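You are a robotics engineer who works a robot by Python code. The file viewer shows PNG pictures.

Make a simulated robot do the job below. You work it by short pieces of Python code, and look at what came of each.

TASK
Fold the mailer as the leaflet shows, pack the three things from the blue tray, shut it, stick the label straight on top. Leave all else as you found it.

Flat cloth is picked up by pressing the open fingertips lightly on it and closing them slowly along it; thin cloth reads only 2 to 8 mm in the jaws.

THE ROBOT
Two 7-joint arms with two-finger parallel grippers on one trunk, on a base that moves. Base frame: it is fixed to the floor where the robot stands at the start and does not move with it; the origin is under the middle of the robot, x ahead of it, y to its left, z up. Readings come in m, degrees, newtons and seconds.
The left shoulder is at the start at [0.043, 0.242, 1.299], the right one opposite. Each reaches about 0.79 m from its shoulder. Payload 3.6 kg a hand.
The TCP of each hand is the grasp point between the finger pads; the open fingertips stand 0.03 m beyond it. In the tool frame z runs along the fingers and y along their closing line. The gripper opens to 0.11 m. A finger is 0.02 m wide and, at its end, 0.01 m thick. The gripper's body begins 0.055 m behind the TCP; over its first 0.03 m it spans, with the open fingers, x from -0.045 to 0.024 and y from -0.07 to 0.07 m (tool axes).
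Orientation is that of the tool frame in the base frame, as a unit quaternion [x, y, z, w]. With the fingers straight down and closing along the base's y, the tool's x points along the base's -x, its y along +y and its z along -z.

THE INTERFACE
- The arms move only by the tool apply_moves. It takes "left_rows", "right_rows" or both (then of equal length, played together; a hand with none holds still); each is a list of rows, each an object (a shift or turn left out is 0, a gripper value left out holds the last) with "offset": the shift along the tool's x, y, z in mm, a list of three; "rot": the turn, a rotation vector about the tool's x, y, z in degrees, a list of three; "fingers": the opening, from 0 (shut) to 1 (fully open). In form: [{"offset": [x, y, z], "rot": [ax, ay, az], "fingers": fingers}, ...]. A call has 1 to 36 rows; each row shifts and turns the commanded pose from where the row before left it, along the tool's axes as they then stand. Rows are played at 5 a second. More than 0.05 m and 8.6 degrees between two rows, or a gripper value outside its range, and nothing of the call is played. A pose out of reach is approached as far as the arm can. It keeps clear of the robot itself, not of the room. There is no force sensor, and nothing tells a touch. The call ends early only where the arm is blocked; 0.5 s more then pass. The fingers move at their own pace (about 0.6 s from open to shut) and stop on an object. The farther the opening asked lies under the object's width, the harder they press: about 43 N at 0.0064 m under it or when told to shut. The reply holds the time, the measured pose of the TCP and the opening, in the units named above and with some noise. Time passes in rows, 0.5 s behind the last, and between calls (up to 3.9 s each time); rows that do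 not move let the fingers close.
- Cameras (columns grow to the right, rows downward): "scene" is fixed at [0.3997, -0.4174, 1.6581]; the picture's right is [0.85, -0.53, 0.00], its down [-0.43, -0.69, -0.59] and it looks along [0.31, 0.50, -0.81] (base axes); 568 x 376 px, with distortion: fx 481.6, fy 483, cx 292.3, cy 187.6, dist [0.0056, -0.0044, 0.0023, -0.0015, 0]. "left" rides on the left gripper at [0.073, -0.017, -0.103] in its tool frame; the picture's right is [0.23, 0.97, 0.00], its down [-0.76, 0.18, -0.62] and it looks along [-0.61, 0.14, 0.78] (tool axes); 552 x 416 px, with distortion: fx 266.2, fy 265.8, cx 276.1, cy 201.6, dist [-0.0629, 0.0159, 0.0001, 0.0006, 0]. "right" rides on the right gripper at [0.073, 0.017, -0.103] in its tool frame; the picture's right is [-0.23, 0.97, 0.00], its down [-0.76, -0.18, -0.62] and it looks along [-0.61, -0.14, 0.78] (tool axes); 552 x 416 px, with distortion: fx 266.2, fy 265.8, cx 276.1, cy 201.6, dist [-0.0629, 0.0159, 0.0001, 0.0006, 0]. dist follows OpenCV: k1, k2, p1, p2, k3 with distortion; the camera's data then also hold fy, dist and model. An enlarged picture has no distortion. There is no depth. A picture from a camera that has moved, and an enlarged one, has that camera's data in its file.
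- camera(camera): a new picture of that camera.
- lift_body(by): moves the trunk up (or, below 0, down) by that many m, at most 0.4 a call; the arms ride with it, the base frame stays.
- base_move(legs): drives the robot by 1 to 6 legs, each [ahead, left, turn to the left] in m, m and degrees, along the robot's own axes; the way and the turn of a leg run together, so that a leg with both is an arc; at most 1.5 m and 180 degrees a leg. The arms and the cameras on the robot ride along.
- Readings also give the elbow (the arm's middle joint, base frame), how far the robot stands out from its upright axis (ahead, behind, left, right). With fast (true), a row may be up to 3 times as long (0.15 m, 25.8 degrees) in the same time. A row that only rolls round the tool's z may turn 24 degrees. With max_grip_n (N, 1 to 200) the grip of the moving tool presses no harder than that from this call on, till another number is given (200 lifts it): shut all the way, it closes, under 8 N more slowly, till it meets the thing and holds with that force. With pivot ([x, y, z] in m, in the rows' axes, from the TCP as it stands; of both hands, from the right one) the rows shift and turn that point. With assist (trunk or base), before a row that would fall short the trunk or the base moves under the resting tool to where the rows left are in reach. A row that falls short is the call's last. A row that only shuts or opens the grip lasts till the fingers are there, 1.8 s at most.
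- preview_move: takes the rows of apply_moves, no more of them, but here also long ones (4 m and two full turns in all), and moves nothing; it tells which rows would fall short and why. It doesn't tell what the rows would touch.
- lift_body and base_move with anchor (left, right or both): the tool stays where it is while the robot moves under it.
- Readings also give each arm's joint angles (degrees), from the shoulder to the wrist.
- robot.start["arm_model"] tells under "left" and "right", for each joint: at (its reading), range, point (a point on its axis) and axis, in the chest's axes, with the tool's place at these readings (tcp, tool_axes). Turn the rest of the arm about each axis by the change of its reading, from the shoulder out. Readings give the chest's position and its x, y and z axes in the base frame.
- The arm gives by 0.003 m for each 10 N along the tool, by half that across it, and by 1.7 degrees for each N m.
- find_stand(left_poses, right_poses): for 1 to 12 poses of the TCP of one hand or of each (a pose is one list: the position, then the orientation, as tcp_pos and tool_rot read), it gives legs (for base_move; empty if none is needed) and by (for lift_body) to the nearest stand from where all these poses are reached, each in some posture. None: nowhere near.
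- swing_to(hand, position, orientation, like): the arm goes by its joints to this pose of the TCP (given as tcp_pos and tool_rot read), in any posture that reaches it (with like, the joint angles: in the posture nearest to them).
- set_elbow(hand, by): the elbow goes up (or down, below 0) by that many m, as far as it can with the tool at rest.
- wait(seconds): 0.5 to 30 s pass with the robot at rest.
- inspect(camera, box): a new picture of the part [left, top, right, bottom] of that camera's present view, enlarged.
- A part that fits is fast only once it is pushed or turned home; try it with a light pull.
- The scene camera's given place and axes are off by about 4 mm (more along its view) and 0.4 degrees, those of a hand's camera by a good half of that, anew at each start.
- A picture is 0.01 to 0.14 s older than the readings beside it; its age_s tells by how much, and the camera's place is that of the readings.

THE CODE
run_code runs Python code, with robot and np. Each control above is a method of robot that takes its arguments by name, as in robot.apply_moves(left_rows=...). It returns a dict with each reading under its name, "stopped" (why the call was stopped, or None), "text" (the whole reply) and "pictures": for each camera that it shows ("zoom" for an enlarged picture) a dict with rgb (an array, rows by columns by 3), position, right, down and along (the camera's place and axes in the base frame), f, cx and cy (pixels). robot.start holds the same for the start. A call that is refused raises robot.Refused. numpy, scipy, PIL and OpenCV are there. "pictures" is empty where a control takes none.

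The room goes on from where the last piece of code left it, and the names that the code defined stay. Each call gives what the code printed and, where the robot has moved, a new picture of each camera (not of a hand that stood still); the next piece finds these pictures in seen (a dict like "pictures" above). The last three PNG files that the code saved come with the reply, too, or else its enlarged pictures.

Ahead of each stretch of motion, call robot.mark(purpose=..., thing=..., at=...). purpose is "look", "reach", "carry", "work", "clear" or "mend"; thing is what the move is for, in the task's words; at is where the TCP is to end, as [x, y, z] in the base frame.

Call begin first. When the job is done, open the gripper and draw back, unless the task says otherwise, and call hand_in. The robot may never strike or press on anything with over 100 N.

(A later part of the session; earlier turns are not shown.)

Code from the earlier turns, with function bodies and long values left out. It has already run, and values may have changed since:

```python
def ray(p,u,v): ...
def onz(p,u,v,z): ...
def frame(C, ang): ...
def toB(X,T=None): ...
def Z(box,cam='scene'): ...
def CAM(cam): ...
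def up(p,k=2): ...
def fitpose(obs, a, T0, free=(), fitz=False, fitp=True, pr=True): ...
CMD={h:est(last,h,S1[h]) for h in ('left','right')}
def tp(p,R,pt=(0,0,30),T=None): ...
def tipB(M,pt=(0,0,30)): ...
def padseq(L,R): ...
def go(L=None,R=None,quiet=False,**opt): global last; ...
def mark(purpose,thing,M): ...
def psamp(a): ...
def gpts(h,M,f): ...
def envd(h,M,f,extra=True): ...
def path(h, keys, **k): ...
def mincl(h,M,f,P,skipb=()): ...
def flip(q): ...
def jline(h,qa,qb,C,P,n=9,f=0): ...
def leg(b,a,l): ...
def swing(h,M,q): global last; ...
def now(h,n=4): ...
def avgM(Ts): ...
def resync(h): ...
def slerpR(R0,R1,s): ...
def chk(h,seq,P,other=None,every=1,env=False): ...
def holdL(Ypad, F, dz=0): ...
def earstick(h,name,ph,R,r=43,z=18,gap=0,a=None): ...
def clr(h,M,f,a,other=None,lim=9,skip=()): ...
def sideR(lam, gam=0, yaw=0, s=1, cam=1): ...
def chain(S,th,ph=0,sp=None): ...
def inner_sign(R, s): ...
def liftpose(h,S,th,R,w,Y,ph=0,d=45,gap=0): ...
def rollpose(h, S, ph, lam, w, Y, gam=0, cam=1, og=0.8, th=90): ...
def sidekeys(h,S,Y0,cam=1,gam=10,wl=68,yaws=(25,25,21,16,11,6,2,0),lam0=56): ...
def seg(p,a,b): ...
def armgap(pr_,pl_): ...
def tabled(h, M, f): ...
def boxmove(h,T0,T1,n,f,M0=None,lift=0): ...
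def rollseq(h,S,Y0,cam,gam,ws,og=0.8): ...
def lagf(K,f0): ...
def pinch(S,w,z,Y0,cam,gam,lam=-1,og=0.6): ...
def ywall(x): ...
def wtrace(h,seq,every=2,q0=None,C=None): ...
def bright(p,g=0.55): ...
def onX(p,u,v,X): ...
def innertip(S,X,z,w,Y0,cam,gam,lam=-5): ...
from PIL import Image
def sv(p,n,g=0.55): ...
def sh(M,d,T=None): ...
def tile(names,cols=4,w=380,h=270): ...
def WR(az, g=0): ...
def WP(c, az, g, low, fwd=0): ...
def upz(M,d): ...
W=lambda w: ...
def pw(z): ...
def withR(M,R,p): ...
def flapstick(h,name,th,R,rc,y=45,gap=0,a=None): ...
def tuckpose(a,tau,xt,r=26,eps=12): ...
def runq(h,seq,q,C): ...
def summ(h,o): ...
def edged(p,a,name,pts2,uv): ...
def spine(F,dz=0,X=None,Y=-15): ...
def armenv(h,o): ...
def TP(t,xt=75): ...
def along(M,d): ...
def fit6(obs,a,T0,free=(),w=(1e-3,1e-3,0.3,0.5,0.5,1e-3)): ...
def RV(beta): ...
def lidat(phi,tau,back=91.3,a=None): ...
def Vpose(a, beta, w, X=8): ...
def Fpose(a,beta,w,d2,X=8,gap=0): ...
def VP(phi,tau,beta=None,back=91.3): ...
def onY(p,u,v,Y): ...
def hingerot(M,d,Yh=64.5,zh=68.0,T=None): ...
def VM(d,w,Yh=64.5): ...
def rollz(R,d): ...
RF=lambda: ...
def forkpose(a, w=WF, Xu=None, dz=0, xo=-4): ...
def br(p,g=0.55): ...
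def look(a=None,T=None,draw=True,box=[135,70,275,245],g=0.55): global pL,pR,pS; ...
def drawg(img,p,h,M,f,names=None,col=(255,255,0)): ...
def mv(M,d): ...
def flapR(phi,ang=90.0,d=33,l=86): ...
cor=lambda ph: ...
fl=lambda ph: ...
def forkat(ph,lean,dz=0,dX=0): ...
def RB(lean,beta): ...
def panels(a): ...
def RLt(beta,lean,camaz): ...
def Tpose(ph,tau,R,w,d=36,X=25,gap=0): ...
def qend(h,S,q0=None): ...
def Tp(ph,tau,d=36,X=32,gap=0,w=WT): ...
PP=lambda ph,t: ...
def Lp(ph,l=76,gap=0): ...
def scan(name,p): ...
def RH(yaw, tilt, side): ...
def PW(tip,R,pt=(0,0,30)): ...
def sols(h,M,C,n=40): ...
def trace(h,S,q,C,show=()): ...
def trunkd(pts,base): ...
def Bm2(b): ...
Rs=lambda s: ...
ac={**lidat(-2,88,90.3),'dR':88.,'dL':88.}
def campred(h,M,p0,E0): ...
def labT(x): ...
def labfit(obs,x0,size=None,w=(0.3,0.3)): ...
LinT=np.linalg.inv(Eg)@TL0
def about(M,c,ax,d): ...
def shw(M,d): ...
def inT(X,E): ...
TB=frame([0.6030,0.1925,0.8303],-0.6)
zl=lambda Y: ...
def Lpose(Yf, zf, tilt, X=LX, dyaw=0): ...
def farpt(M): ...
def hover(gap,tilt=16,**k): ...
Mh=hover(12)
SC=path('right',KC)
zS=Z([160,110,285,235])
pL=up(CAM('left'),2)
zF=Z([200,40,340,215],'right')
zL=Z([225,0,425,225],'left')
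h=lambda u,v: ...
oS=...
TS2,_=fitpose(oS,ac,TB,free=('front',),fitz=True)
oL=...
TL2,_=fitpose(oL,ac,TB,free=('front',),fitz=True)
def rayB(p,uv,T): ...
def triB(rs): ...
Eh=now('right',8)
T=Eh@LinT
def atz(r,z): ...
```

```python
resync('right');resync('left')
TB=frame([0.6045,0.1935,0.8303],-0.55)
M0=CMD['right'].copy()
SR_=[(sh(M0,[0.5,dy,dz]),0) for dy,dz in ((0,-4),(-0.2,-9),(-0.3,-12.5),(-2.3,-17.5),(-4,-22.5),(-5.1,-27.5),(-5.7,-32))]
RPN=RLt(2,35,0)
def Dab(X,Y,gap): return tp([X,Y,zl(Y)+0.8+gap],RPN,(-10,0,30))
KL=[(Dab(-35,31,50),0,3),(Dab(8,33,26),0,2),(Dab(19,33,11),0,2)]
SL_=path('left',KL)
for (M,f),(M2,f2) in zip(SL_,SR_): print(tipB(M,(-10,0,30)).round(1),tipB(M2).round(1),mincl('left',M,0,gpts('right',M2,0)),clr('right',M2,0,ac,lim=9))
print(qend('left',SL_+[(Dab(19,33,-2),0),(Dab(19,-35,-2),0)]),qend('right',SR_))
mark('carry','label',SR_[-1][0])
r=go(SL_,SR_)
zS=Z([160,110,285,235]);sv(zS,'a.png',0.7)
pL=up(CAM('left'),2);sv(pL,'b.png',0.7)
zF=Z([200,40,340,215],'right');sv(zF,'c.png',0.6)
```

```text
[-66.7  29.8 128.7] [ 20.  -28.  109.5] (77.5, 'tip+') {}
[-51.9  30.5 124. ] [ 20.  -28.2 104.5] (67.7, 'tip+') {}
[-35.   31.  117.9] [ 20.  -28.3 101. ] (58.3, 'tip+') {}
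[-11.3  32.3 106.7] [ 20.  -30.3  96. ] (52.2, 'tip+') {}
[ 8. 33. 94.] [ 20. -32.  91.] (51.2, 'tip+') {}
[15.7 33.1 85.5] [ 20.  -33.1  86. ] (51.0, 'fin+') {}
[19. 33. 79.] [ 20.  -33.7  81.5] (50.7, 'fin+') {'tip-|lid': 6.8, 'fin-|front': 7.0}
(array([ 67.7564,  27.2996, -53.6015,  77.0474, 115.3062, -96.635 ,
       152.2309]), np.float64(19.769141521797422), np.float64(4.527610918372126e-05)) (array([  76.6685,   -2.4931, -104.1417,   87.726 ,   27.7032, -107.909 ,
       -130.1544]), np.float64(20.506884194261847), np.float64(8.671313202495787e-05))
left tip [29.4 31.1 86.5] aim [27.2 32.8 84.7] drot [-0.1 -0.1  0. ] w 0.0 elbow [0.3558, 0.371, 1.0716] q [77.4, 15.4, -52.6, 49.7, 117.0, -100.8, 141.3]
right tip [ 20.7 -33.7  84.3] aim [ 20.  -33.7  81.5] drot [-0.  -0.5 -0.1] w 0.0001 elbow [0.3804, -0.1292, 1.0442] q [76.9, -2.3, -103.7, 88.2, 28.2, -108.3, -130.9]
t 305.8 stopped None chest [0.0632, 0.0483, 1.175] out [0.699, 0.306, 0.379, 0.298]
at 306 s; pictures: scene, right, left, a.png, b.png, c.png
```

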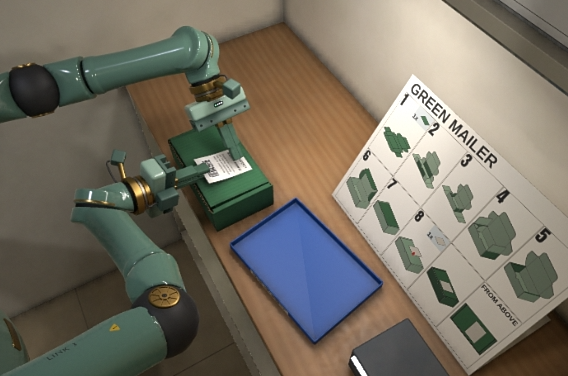

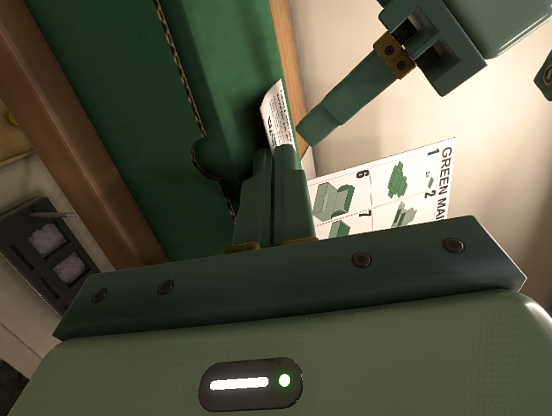

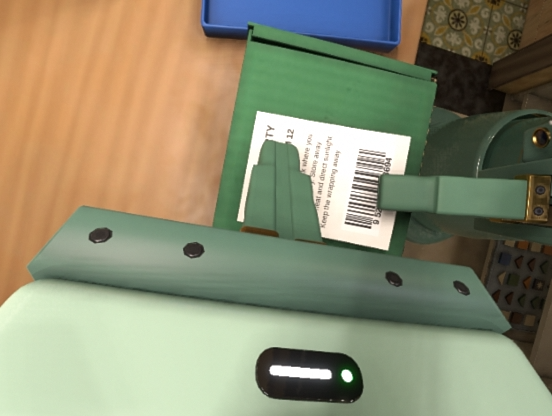

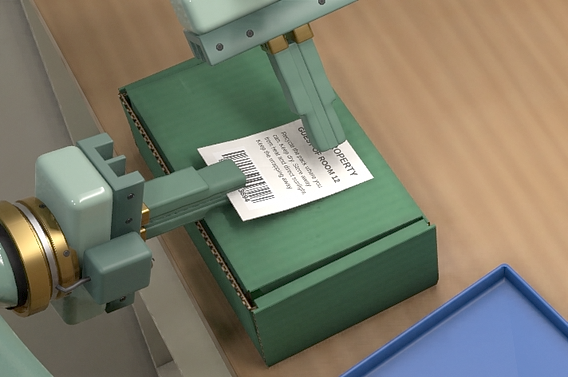

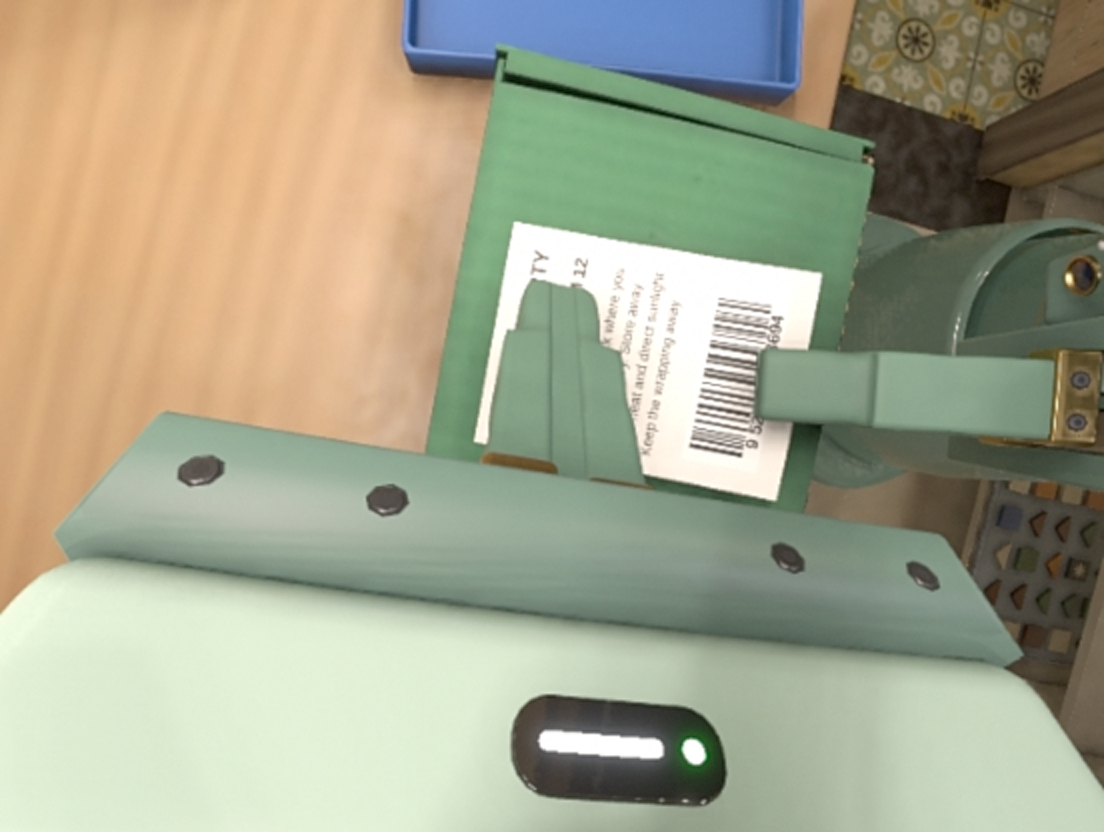

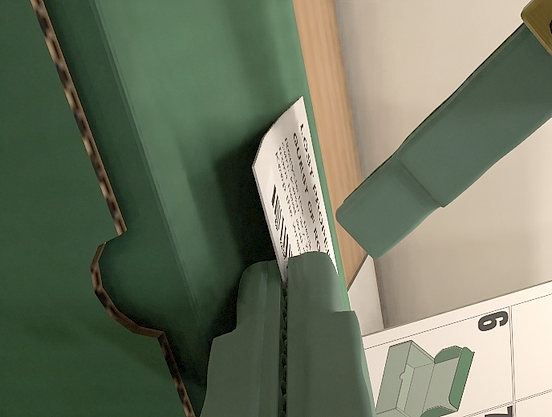

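```python
Image.fromarray(bright(zS,0.7)).resize((1136,754),Image.BICUBIC).save('a.png')
zS2=Z([200,170,280,215]);sv(zS2,'b.png',0.6)
zL=Z([205,10,455,255],'left');Image.fromarray(bright(zL,0.7)).resize((1104,834),Image.BICUBIC).save('c.png')
print(tipB(now('right',8)),tipB(now('right',8),(0,-10,30)),tipB(now('right',8),(0,-15,3)),tipB(now('left',8),(-10,0,30)))
```

```text
[ 19.5377 -32.7619  82.7063] [ 19.6058 -35.5014  73.0891] [ 22.9482 -62.6363  75.6433] [20.8163 31.5226 80.3124]
at 306 s; pictures: a.png, b.png, c.png
```

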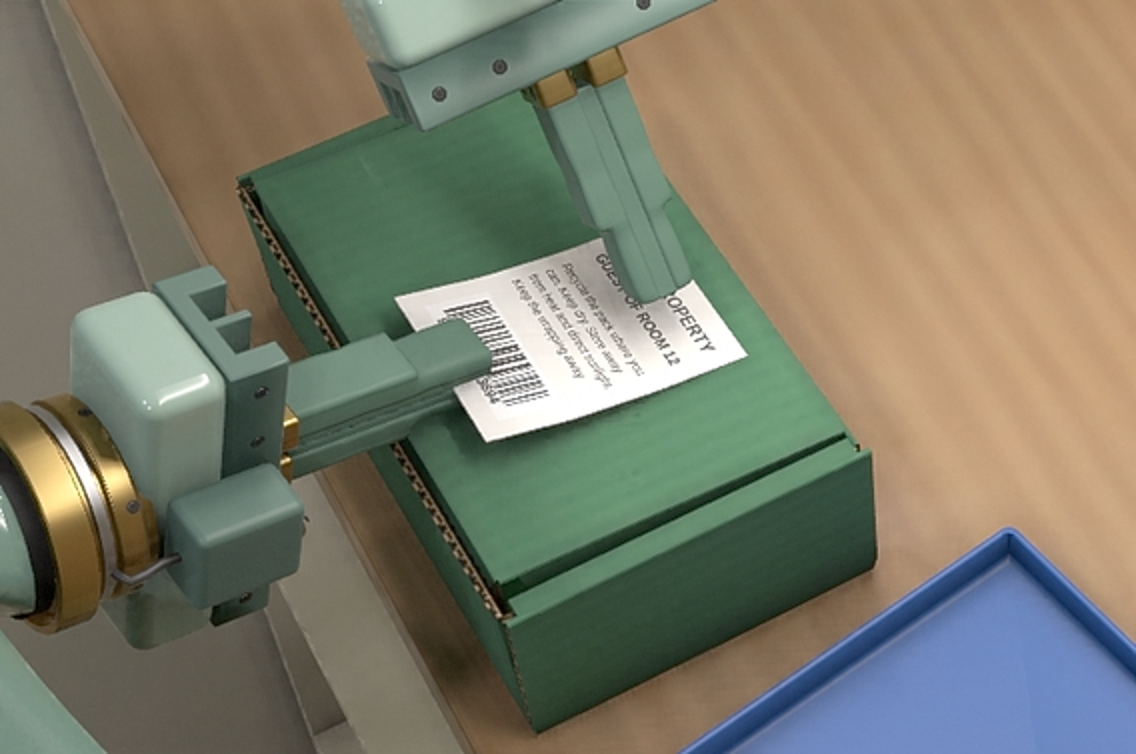

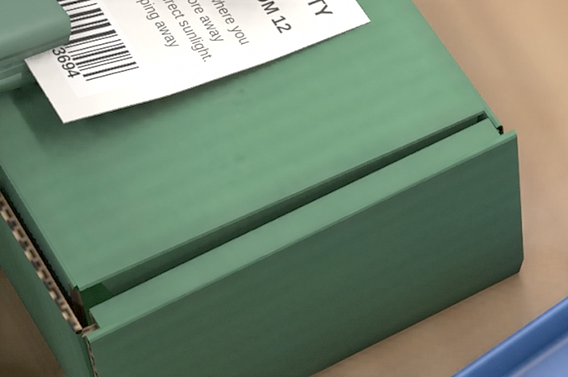

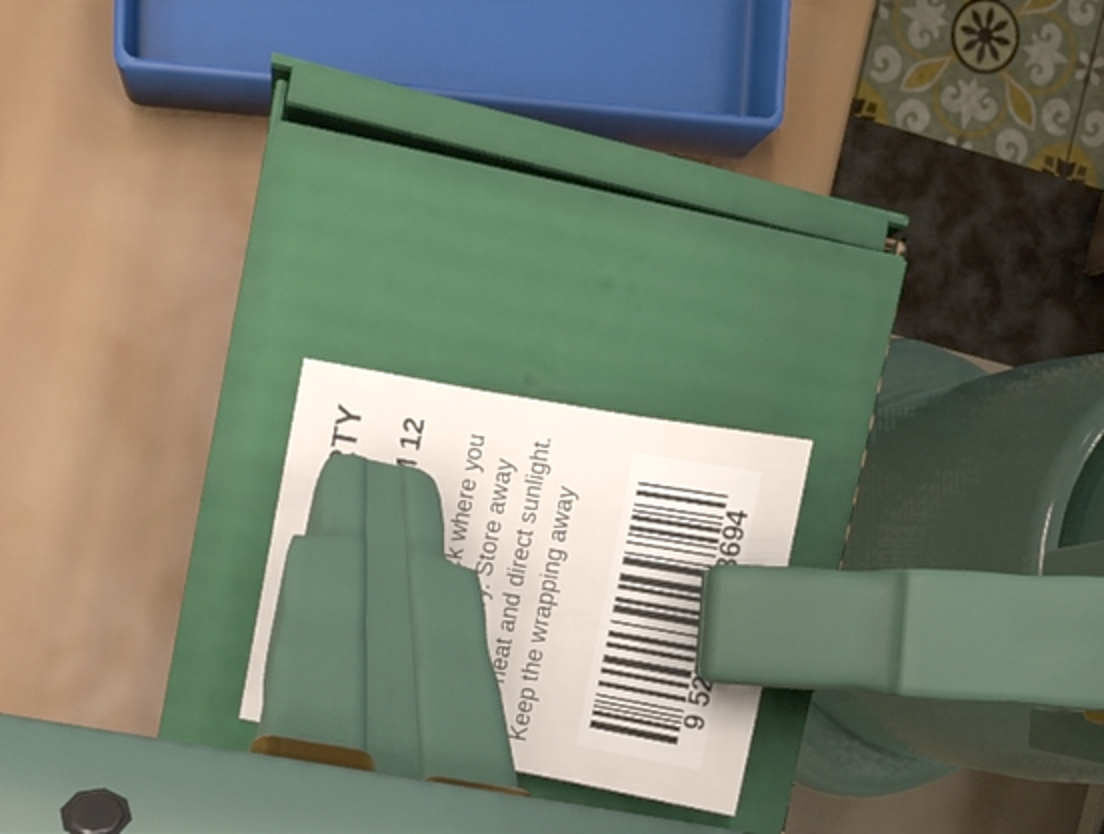

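```python
oL=[(zL,*h(272,54),'oR',67,65,-1.15),(zL,*h(908,216),'oR',67,-65,-1.15),(zL,*h(899,246),'front',105,-65.5,0),(zL,*h(280,122),'lid',97,0,-1.15),(zL,*h(903,260),'lid',97,125.8,-1.15)]
TL3,a3=fitpose(oL,lidat(2.5,92,90.3),TB,free=(),fitz=True)
print('far corners',[atz(rayB(zL,h(*a_),TL3),69.5) for a_ in ((303,358),(239,718))],'hinge',atz(rayB(zL,h(158,735),TL3),67.5))
print('scene far-right',atz(rayB(zS,h(747,355),TS2),69.5),'lid corner',fitpose([(zS,*h(498,585),'lid',97,125.8,-1.15)],ac,TS2,free=('lid',),fitp=False)[1]['lid'])
resync('left');resync('right')
M0=CMD['right'].copy()
SL_=[(Dab(19,33,g),0) for g in (7,3,0.3,-1.8,-2.2)]
SR_=[(M0,0),(M0,0),(sh(M0,[0,0,0.5]),W(4)),(sh(M0,[0,0,1]),W(8)),(sh(M0,[0,0,1]),W(8))]
SR_+=[(along(sh(M0,[0,0,1]),-d),W(8)) for d in (5,14,28,48)]
mark('work','label',SL_[-1][0])
r=go(SL_,SR_)
zS=Z([160,110,285,235]);Image.fromarray(bright(zS,0.7)).resize((1136,754),Image.BICUBIC).save('a.png')
pL=up(CAM('left'),2);sv(pL,'b.png',0.7)
zF=Z([140,20,340,215],'right');sv(zF,'c.png',0.6)
```

```text
d [-2.51 -1.88  0.1  -1.91] C [0.602  0.1916 0.8284] ang -0.45 {} res [ 1.1  0.4 -0.3  0.6  0.9 -1.  -1.2 -0.3 -0.5  0.4]
far corners [array([54.6, 50.3, 69.5]), array([-15.6,  50. ,  69.5])] hinge [-21.9  64.9  67.5]
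d [0. 0. 0. 0.] C [0.6043 0.1949 0.8287] ang -0.37 {'lid': np.float64(87.6)} res [ 0.7 -0.1]
scene far-right [54.4 48.9 69.5] lid corner 87.6228300171353
left tip [24.6 32.6 74.4] aim [27.2 32.8 71.5] drot [0.2 0.1 0. ] w 0.0 elbow [0.3548, 0.3651, 1.0685] q [76.8, 14.6, -52.4, 47.2, 115.9, -99.7, 138.6]
right tip [ 27.2 -79.9  95.9] aim [ 25.8 -78.9  97.3] drot [ 0.1  0.  -0.1] w 0.0069 elbow [0.3717, -0.1388, 1.0264] q [72.3, -0.8, -100.5, 98.0, 30.1, -121.1, -129.0]
t 308.8 stopped None chest [0.0617, 0.0505, 1.1749] out [0.701, 0.306, 0.375, 0.297]
at 309 s; pictures: scene, right, left, a.png, b.png, c.png
```

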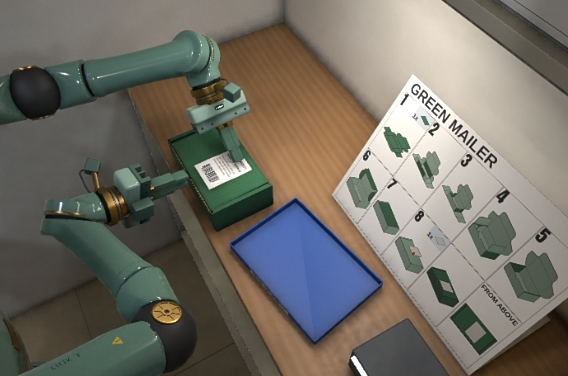

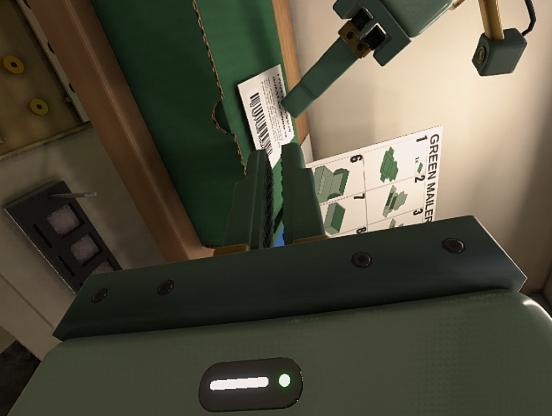

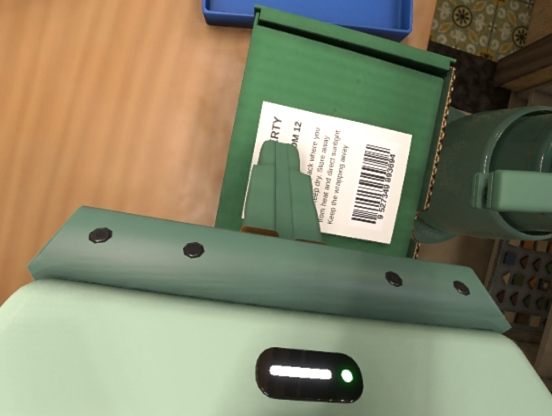

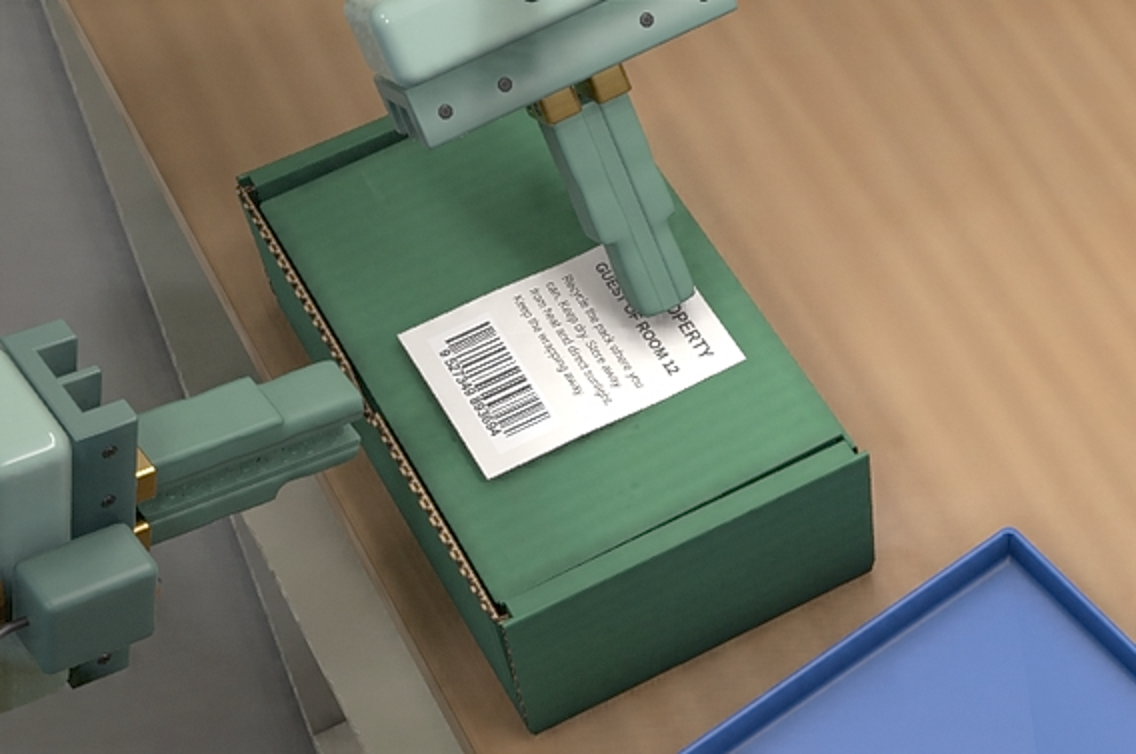

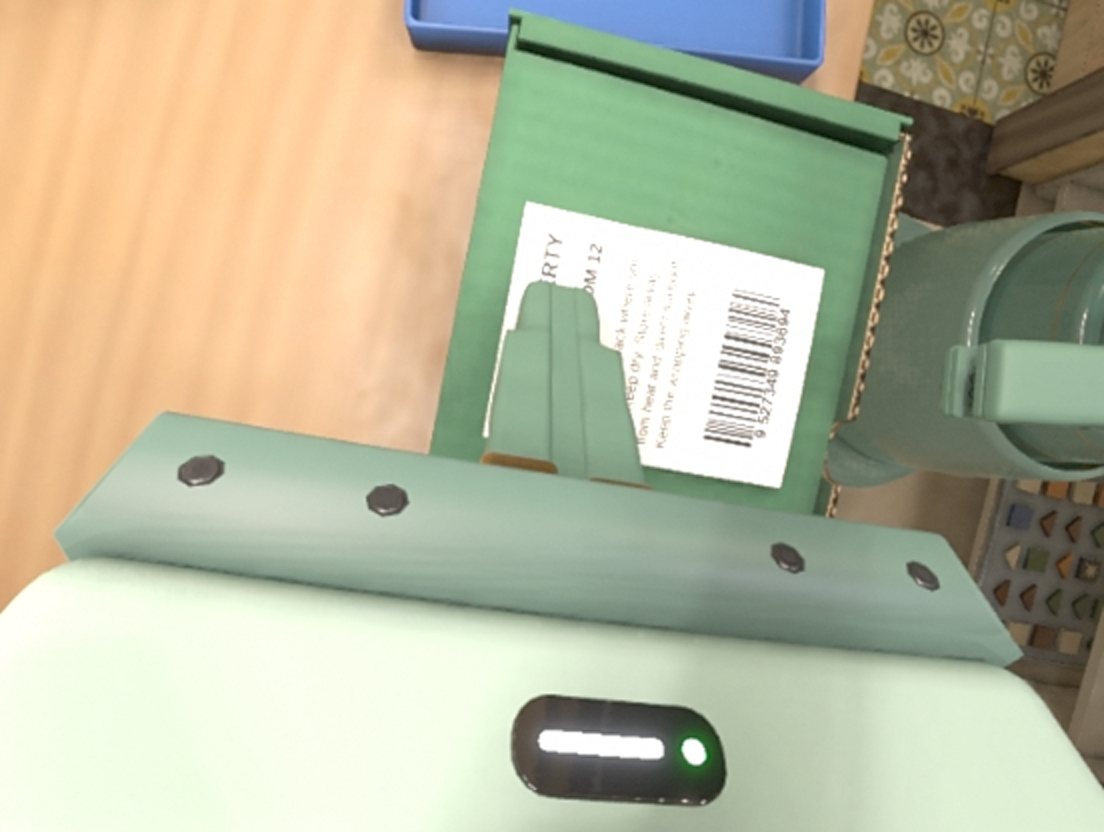

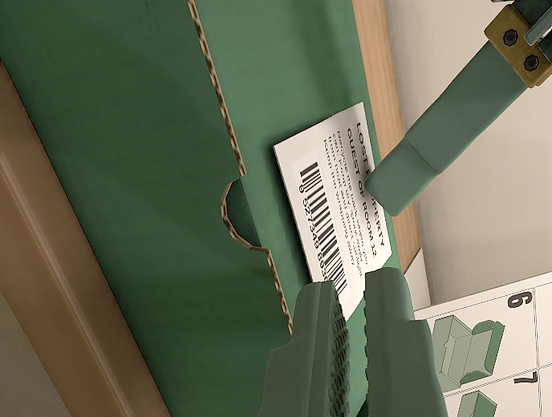

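```python
print(tipB(now('left',8),(-10,0,30)))
SL_=[]
Yp=33
for Y in (14,-5,-23,-38):
    SL_+=[(Dab(19,Yp-2,4.5),0),(Dab(19,Y,5),0),(Dab(19,Y,0),0),(Dab(19,Y,-3),0),(Dab(19,Y,-3),0)];Yp=Y
M0=CMD['right'];Mr=sh(M0,[150,-25,55])
SR_=path('right',[(sh(M0,[15,-14,10]),W(8),1),(Mr,1.0,6)])
L_,R_=padseq(SL_,SR_)
print([mincl('left',M,f,gpts('right',M2,f2))[0] for (M,f),(M2,f2) in zip(L_,R_)]);print(qend('right',SR_),qend('left',SL_),envd('right',Mr,1.0))
chk('right',SR_,np.vstack(list(psamp(ac).values())))
mark('work','label',SL_[-1][0])
r=go(SL_,SR_)
zS=Z([160,110,285,235]);Image.fromarray(bright(zS,0.7)).resize((1136,754),Image.BICUBIC).save('a.png')
pL=up(CAM('left'),2);sv(pL,'b.png',0.7)
```

```text
[16.6058 35.0387 68.9107]
[77.0, 61.4, 82.2, 104.7, 120.8, 136.9, 148.0, 147.5, 147.2, 147.2, 147.0, 139.7, 139.2, 138.9, 138.9, 138.9, 134.3, 133.7, 133.4, 133.4]
(array([  72.9067,   26.6126,  -95.8347,  132.7226,   33.975 , -130.8954,
       -130.2223]), np.float64(11.277374301952904), np.float64(9.497532219856742e-06)) (array([ 67.5191,  27.2976, -53.7734,  77.4946, 115.0371, -96.315 ,
       152.4742]), np.float64(18.525417340113478), np.float64(6.453024792231489e-05)) {'leaflet': 314, 'tray': 93, 'lwall': 534, 'items': 117, 'disp': 294, 'label': 303, 'post': 406, 'edge': 94}
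right 0:39.8tip-/z72 1:44.4tip-/z53 2:47.4tip-/z62 3:51.1tip-/z70 4:57.3tip-/z77 5:67.6tip-/z84 6:85.4tip-/z89
left tip [ 25.7 -38.5  71.8] aim [ 27.2 -38.2  68.2] drot [ 0.4 -0.1  0. ] w 0.0 elbow [0.31, 0.4344, 1.0388] q [67.9, 28.0, -54.1, 78.2, 115.4, -95.9, 152.5]
right tip [ 176.1 -105.1  151.2] aim [ 175.8 -103.9  152.3] drot [ 0.2  0.1 -0. ] w 0.1099 elbow [0.3653, -0.2859, 1.0369] q [72.8, 26.4, -96.2, 132.8, 33.7, -131.4, -129.7]
t 313.0 stopped None chest [0.0617, 0.0503, 1.1749] out [0.627, 0.306, 0.446, 0.416]
at 313 s; pictures: scene, right, left, a.png, b.png
```

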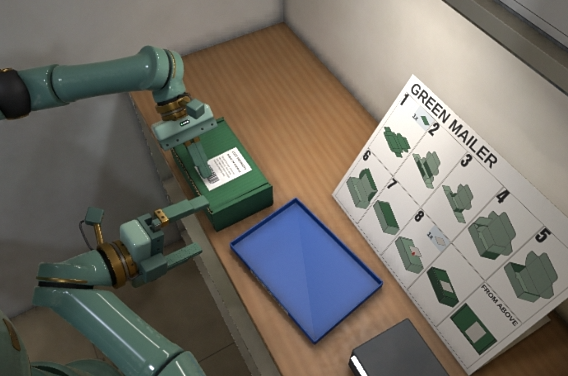

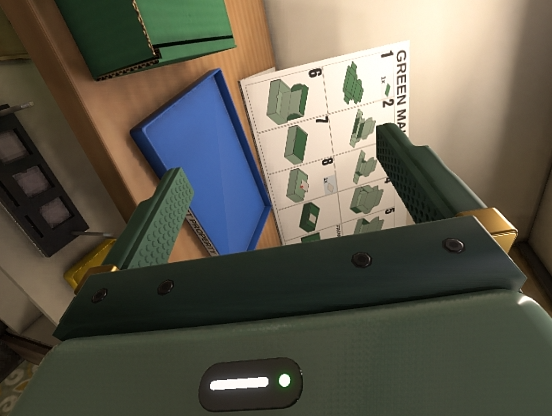

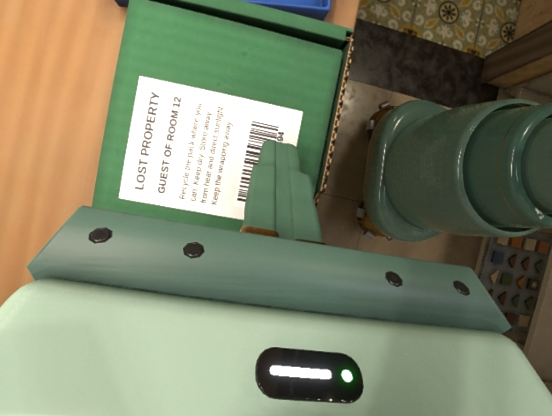

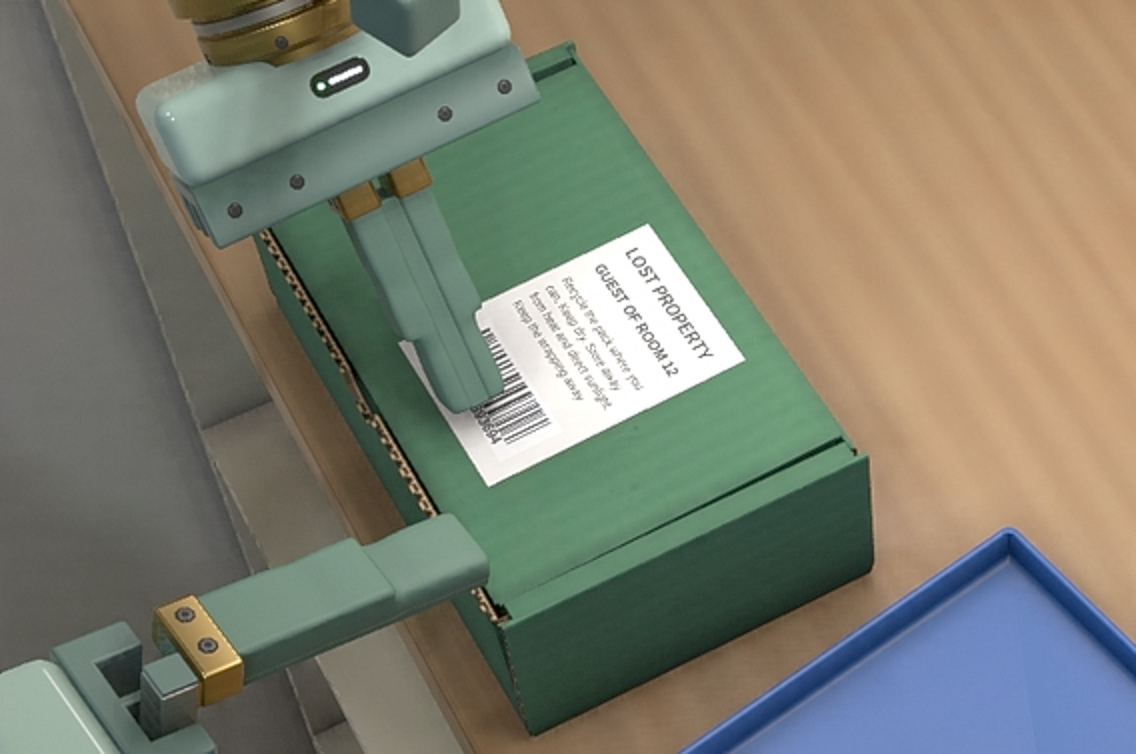

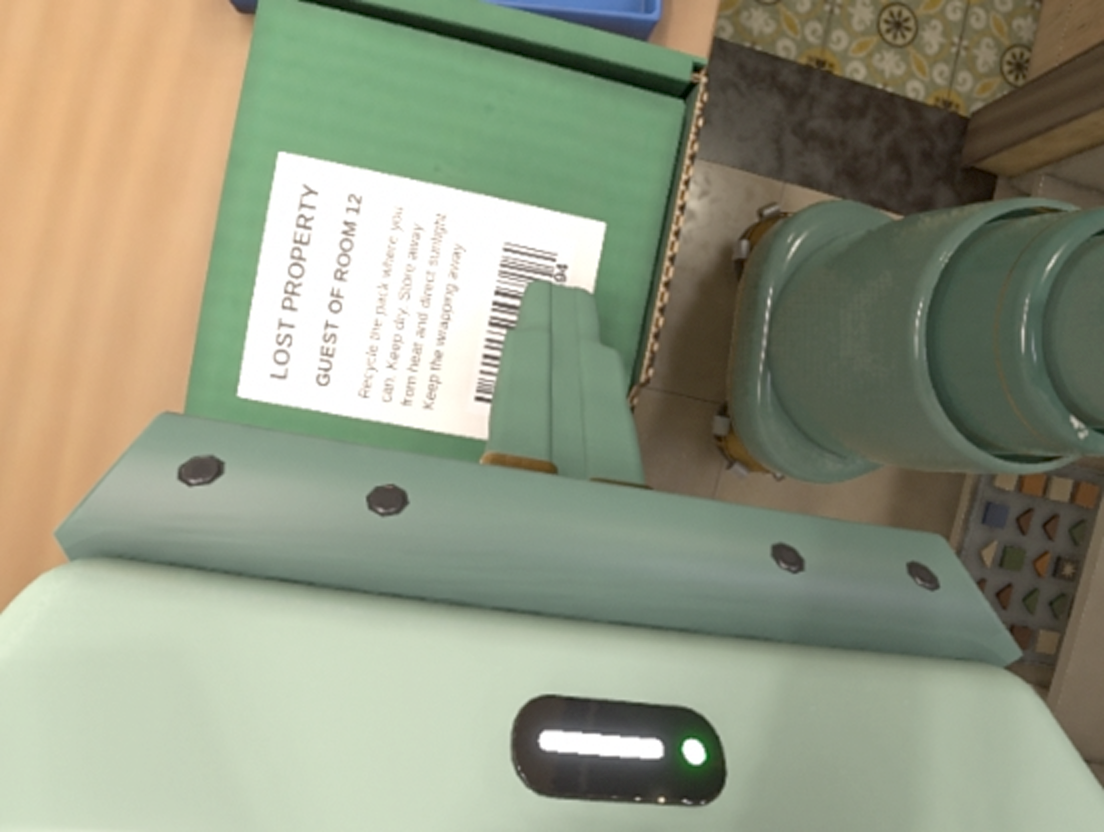

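```python
SL_=path('left',[(Dab(19,-38,2),0,1),(Dab(12,-38,16),0,1),(Dab(-45,-38,48),0,2)])
mark('clear','label',SL_[-1][0])
r=go(SL_,None)
zS=Z([160,110,285,235]);Image.fromarray(bright(zS,0.7)).resize((1136,754),Image.BICUBIC).save('a.png')
zL=Z([130,0,360,170],'left');Image.fromarray(bright(zL,0.8)).resize((1104,834),Image.BICUBIC).save('b.png')
zS2=Z([195,145,255,195]);Image.fromarray(bright(zS2,0.8)).resize((1136,754),Image.BICUBIC).save('c.png')
```

```text
left tip [-36.9 -37.8 116.5] aim [-36.8 -38.2 119.2] drot [0.2 0.3 0. ] w 0.0 elbow [0.3029, 0.472, 1.0671] q [72.7, 35.4, -53.0, 78.6, 125.5, -103.1, 152.6]
right tip [ 177.3 -105.1  149.8] aim [ 175.8 -103.9  152.3] drot [ 0.2  0.1 -0. ] w 0.1099 elbow [0.3653, -0.2859, 1.0369] q [72.8, 26.4, -96.2, 132.8, 33.7, -131.5, -129.7]
t 314.3 stopped None chest [0.0618, 0.0484, 1.1732] out [0.633, 0.306, 0.482, 0.416]
at 314 s; pictures: scene, left, a.png, b.png, c.png
```

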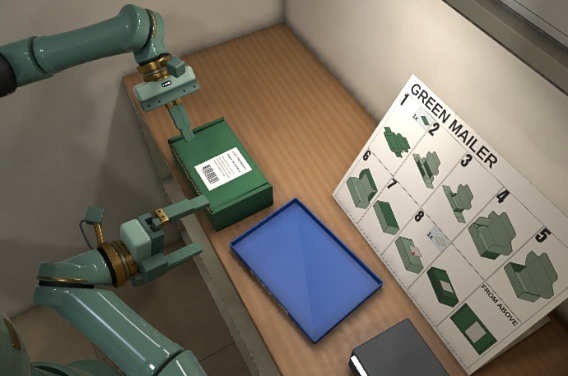

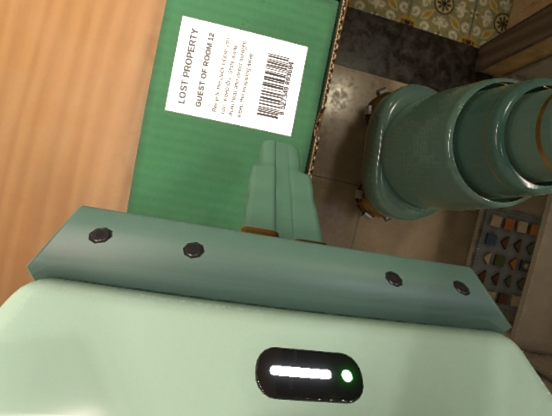

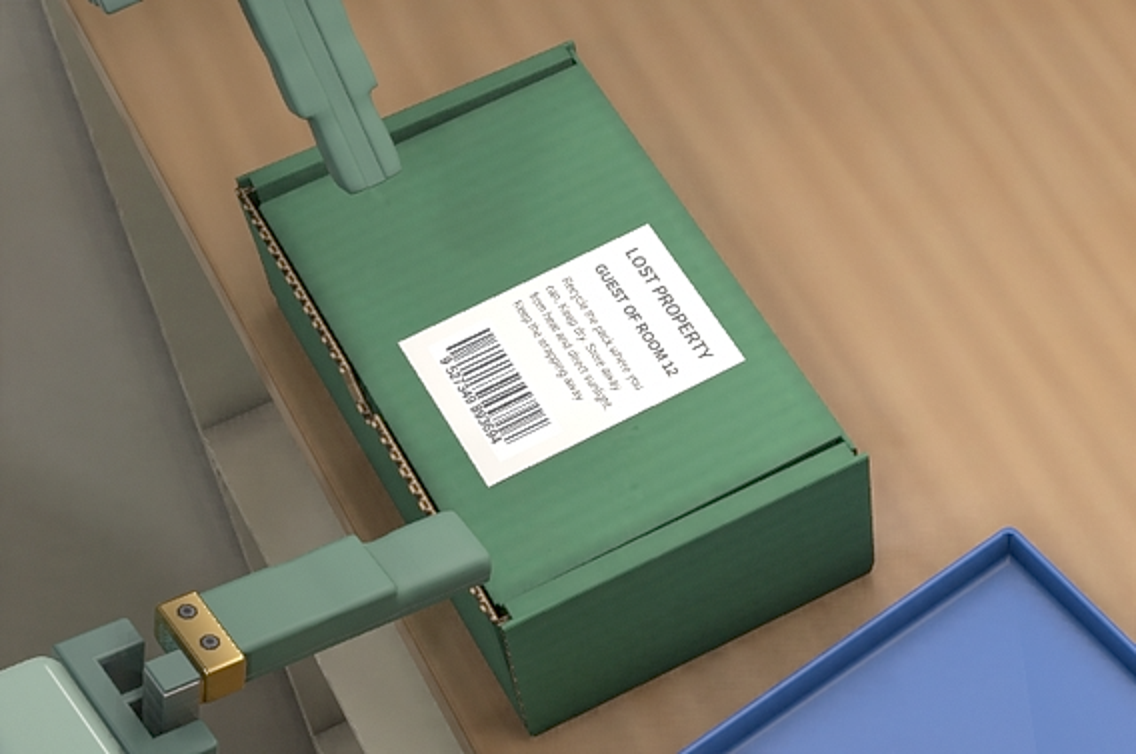

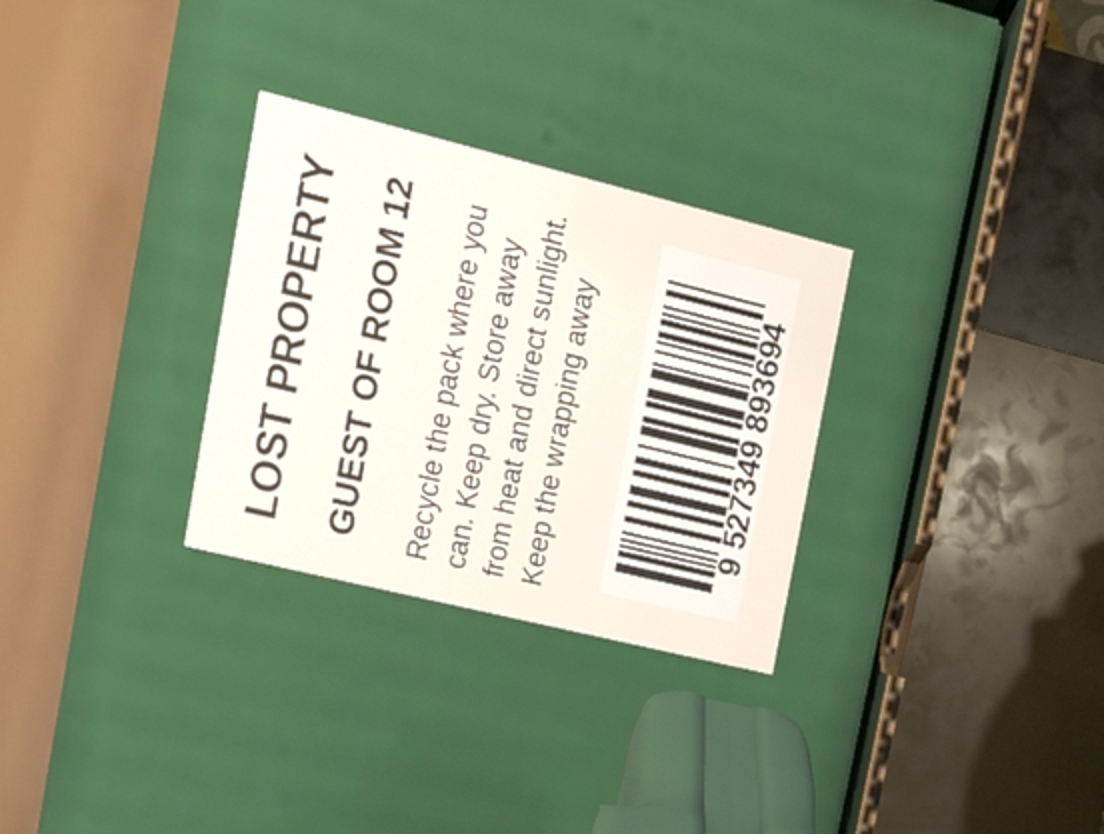

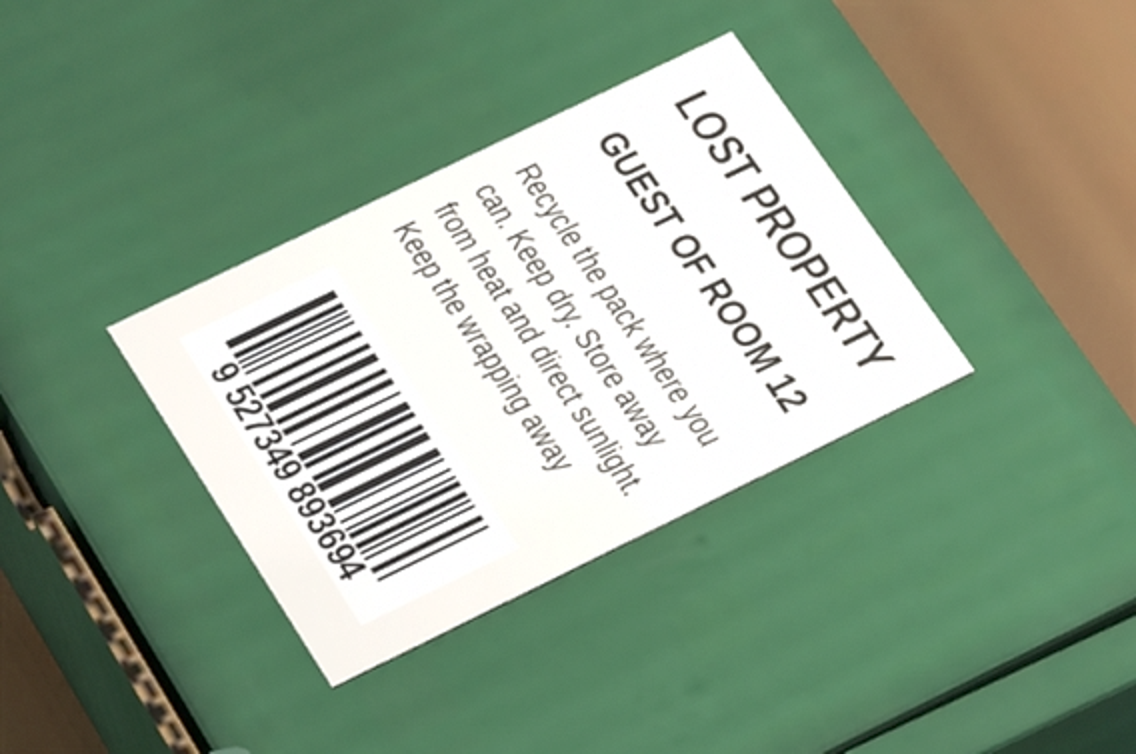

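```python
oS=[(zS,*h(242,189),'front',-105,-65.5,0),(zS,*h(502,619),'front',105,-65.5,0),(zS,*h(534,735),'base',108.5,-65,-1),(zS,*h(874,568),'base',108.5,65,-1),(zS,*h(869,455),'oR',67,65,-1.15),(zS,*h(571,41),'oL',-67,65,-1.15),(zS,*h(235,180),'oL',-67,-65,-1.15),(zS,*h(505,627),'oR',67,-65,-1.15)]
TS3,_=fitpose(oS,ac,TB,free=('front',),fitz=True)
Cn=np.array([atz(rayB(zS2,h(*a_),TS3),z) for a_,z in (((732,31),68.5),((974,370),68.5),((333,687),65.2),((106,329),65.2))]);print(Cn,'centre',Cn.mean(0).round(1))
print('skew',[round(float(np.degrees(np.arctan2(d[0],d[1]))),2) for d in (Cn[0]-Cn[3],Cn[1]-Cn[2])])
Mc=sh(CMD['left'],[-50,-45,85])
SL_=path('left',[(sh(CMD['left'],[-12,-6,22]),0,1),(Mc,1.0,4)])
wtrace('left',SL_,every=2);print(mincl('left',Mc,1.0,np.vstack(list(psamp(ac).values()))),mincl('right',CMD['right'],1.0,np.vstack(list(psamp(ac).values()))))
mark('clear','mailer',Mc)
r=go(SL_,None)
zS=Z([150,105,290,240]);Image.fromarray(bright(zS,0.65)).resize((1136,754),Image.BICUBIC).save('a.png')
sv(up(CAM('scene'),2),'b.png',0.75)
sv(up(robot.start['pictures']['scene'],2),'c.png',0.75)
```

```text
d [-0.95  1.36 -0.11 -2.18] C [0.6036 0.1949 0.8281] ang -0.66 {'front': np.float64(89.3)} res [ 0.  -0.   0.1  0.2 -0.2  0.8 -0.   0.4 -0.5 -0.9 -0.2 -0.1  0.5 -0.1
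  0.3 -0.4]
[[-15.4  48.9  68.5]
 [ 54.4  49.1  68.5]
 [ 55.1 -45.8  65.2]
 [-14.6 -46.4  65.2]] centre [19.9  1.5 66.8]
skew [-0.48, -0.42]
0 [  75.   38.  -53.   80.  130. -106.  155.] wall w/e/g [211.  93. 214.] elb [0.3  0.48 1.08]  
2 [  78.   43.  -53.   84.  136. -109.  159.] wall w/e/g [190.  73. 194.] elb [0.29 0.5  1.1 ]  
4 [  80.   48.  -52.   89.  141. -111.  162.] wall w/e/g [174.  53. 177.] elb [0.27 0.52 1.11]  
(132.4, 'tip-') (85.4, 'tip-')
left tip [-88.4 -84.8 204.7] aim [-86.8 -83.2 204.2] drot [ 0.4  0.2 -0.1] w 0.1095 elbow [0.2678, 0.5235, 1.111] q [79.0, 47.8, -51.5, 90.0, 140.2, -111.5, 161.9]
right tip [ 176.8 -105.   149.8] aim [ 175.8 -103.9  152.3] drot [ 0.2  0.1 -0. ] w 0.1099 elbow [0.3658, -0.2871, 1.0409] q [73.2, 26.4, -96.8, 132.7, 33.9, -131.4, -129.1]
t 315.6 stopped None chest [0.0622, 0.0491, 1.1743] out [0.602, 0.306, 0.535, 0.416]
at 316 s; pictures: scene, left, a.png, b.png, c.png
```

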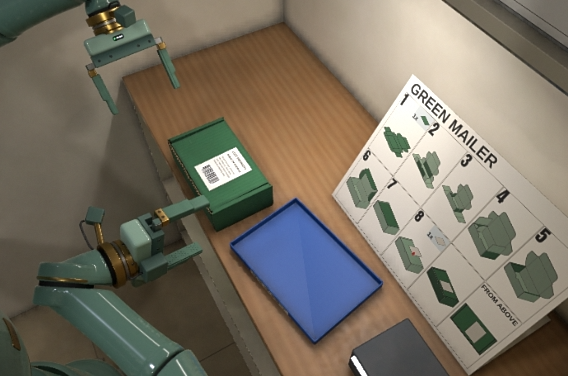

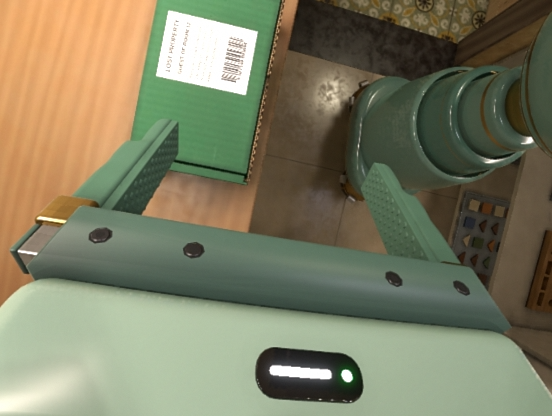

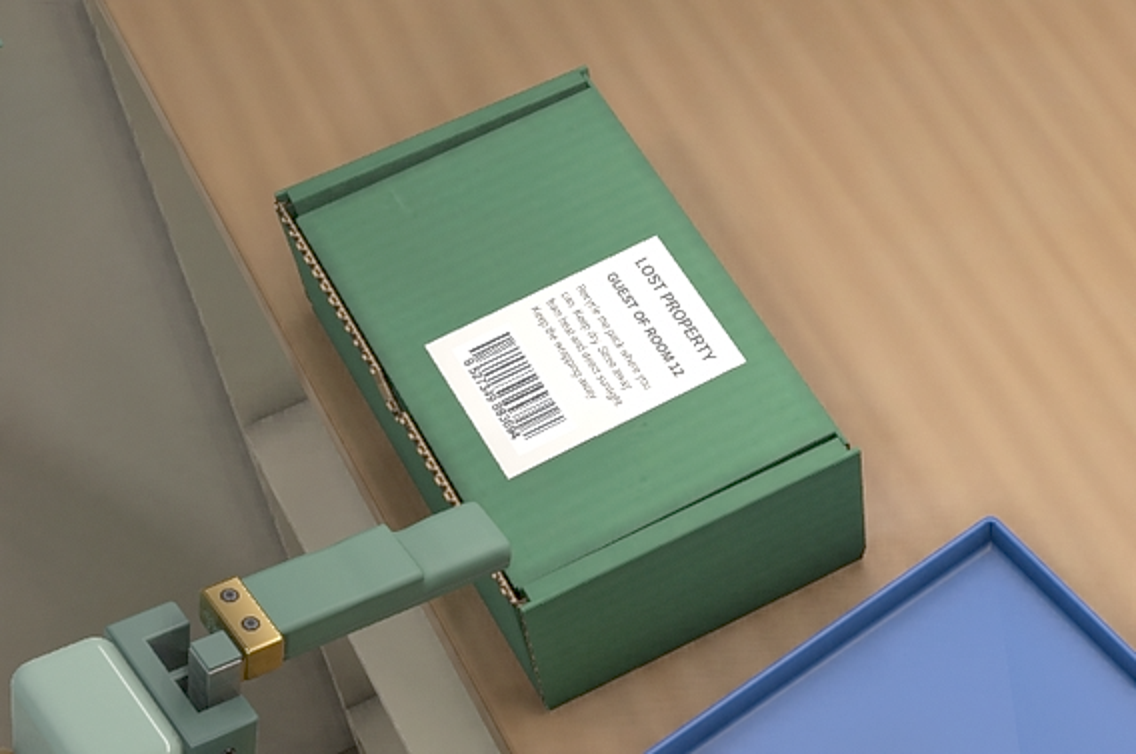

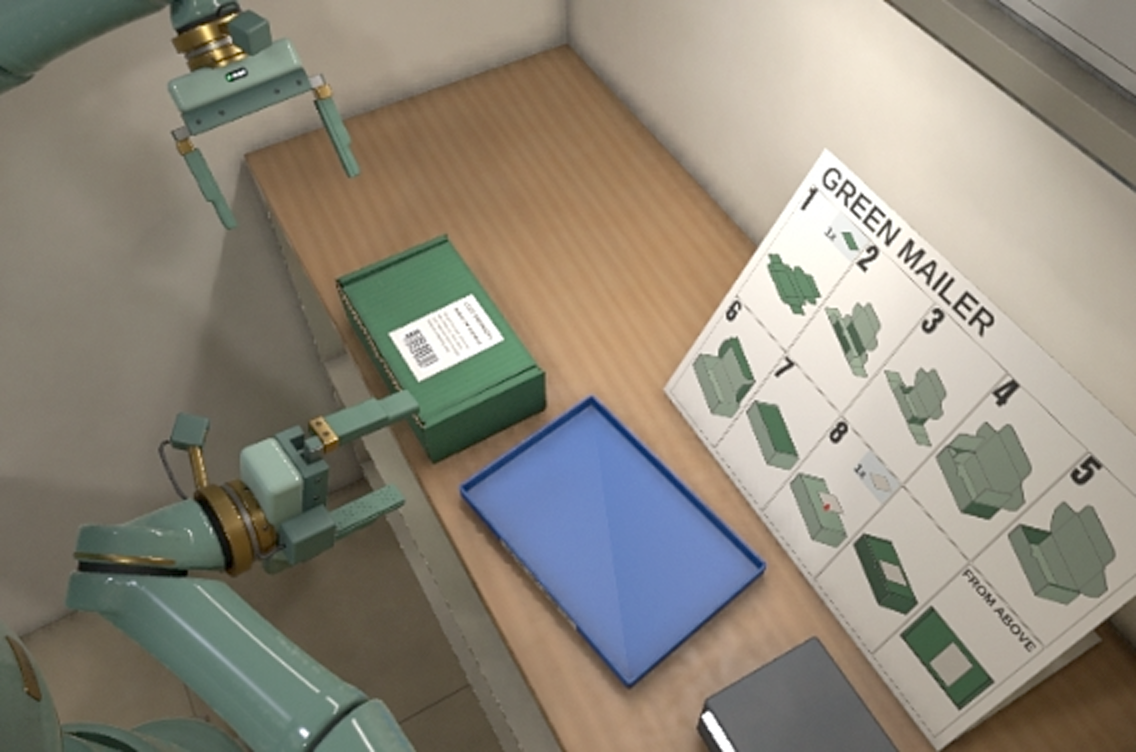

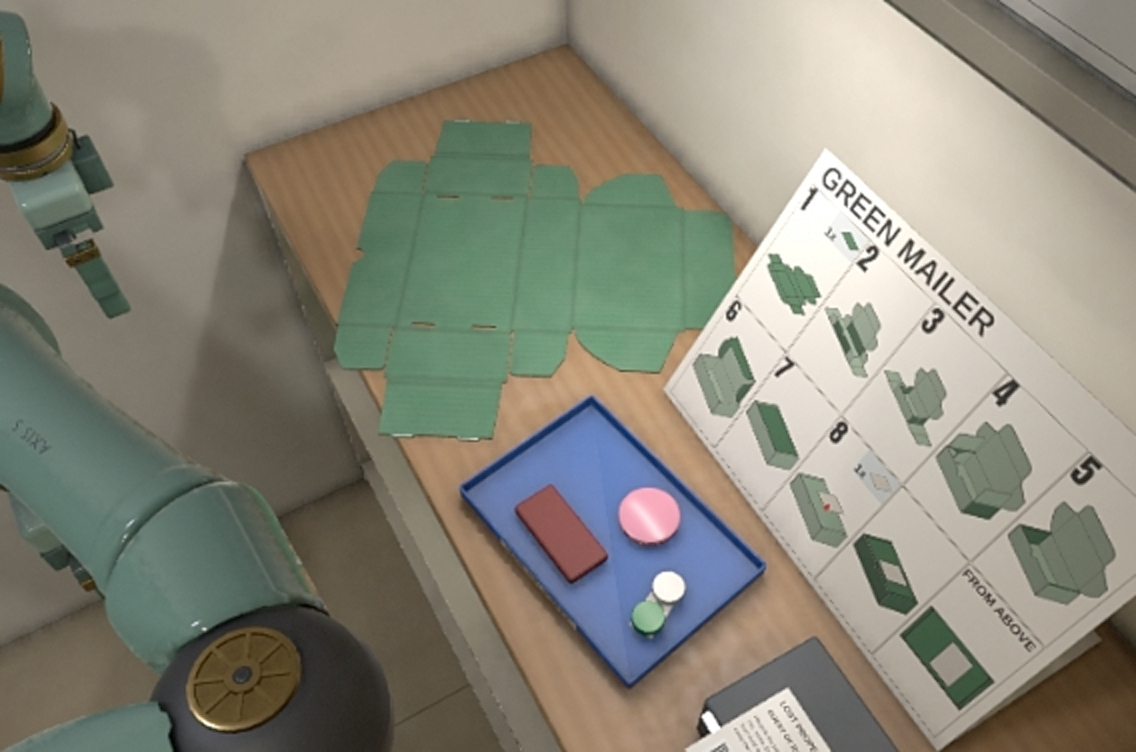

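Request:
hand_in()

```text
Handed in.
```

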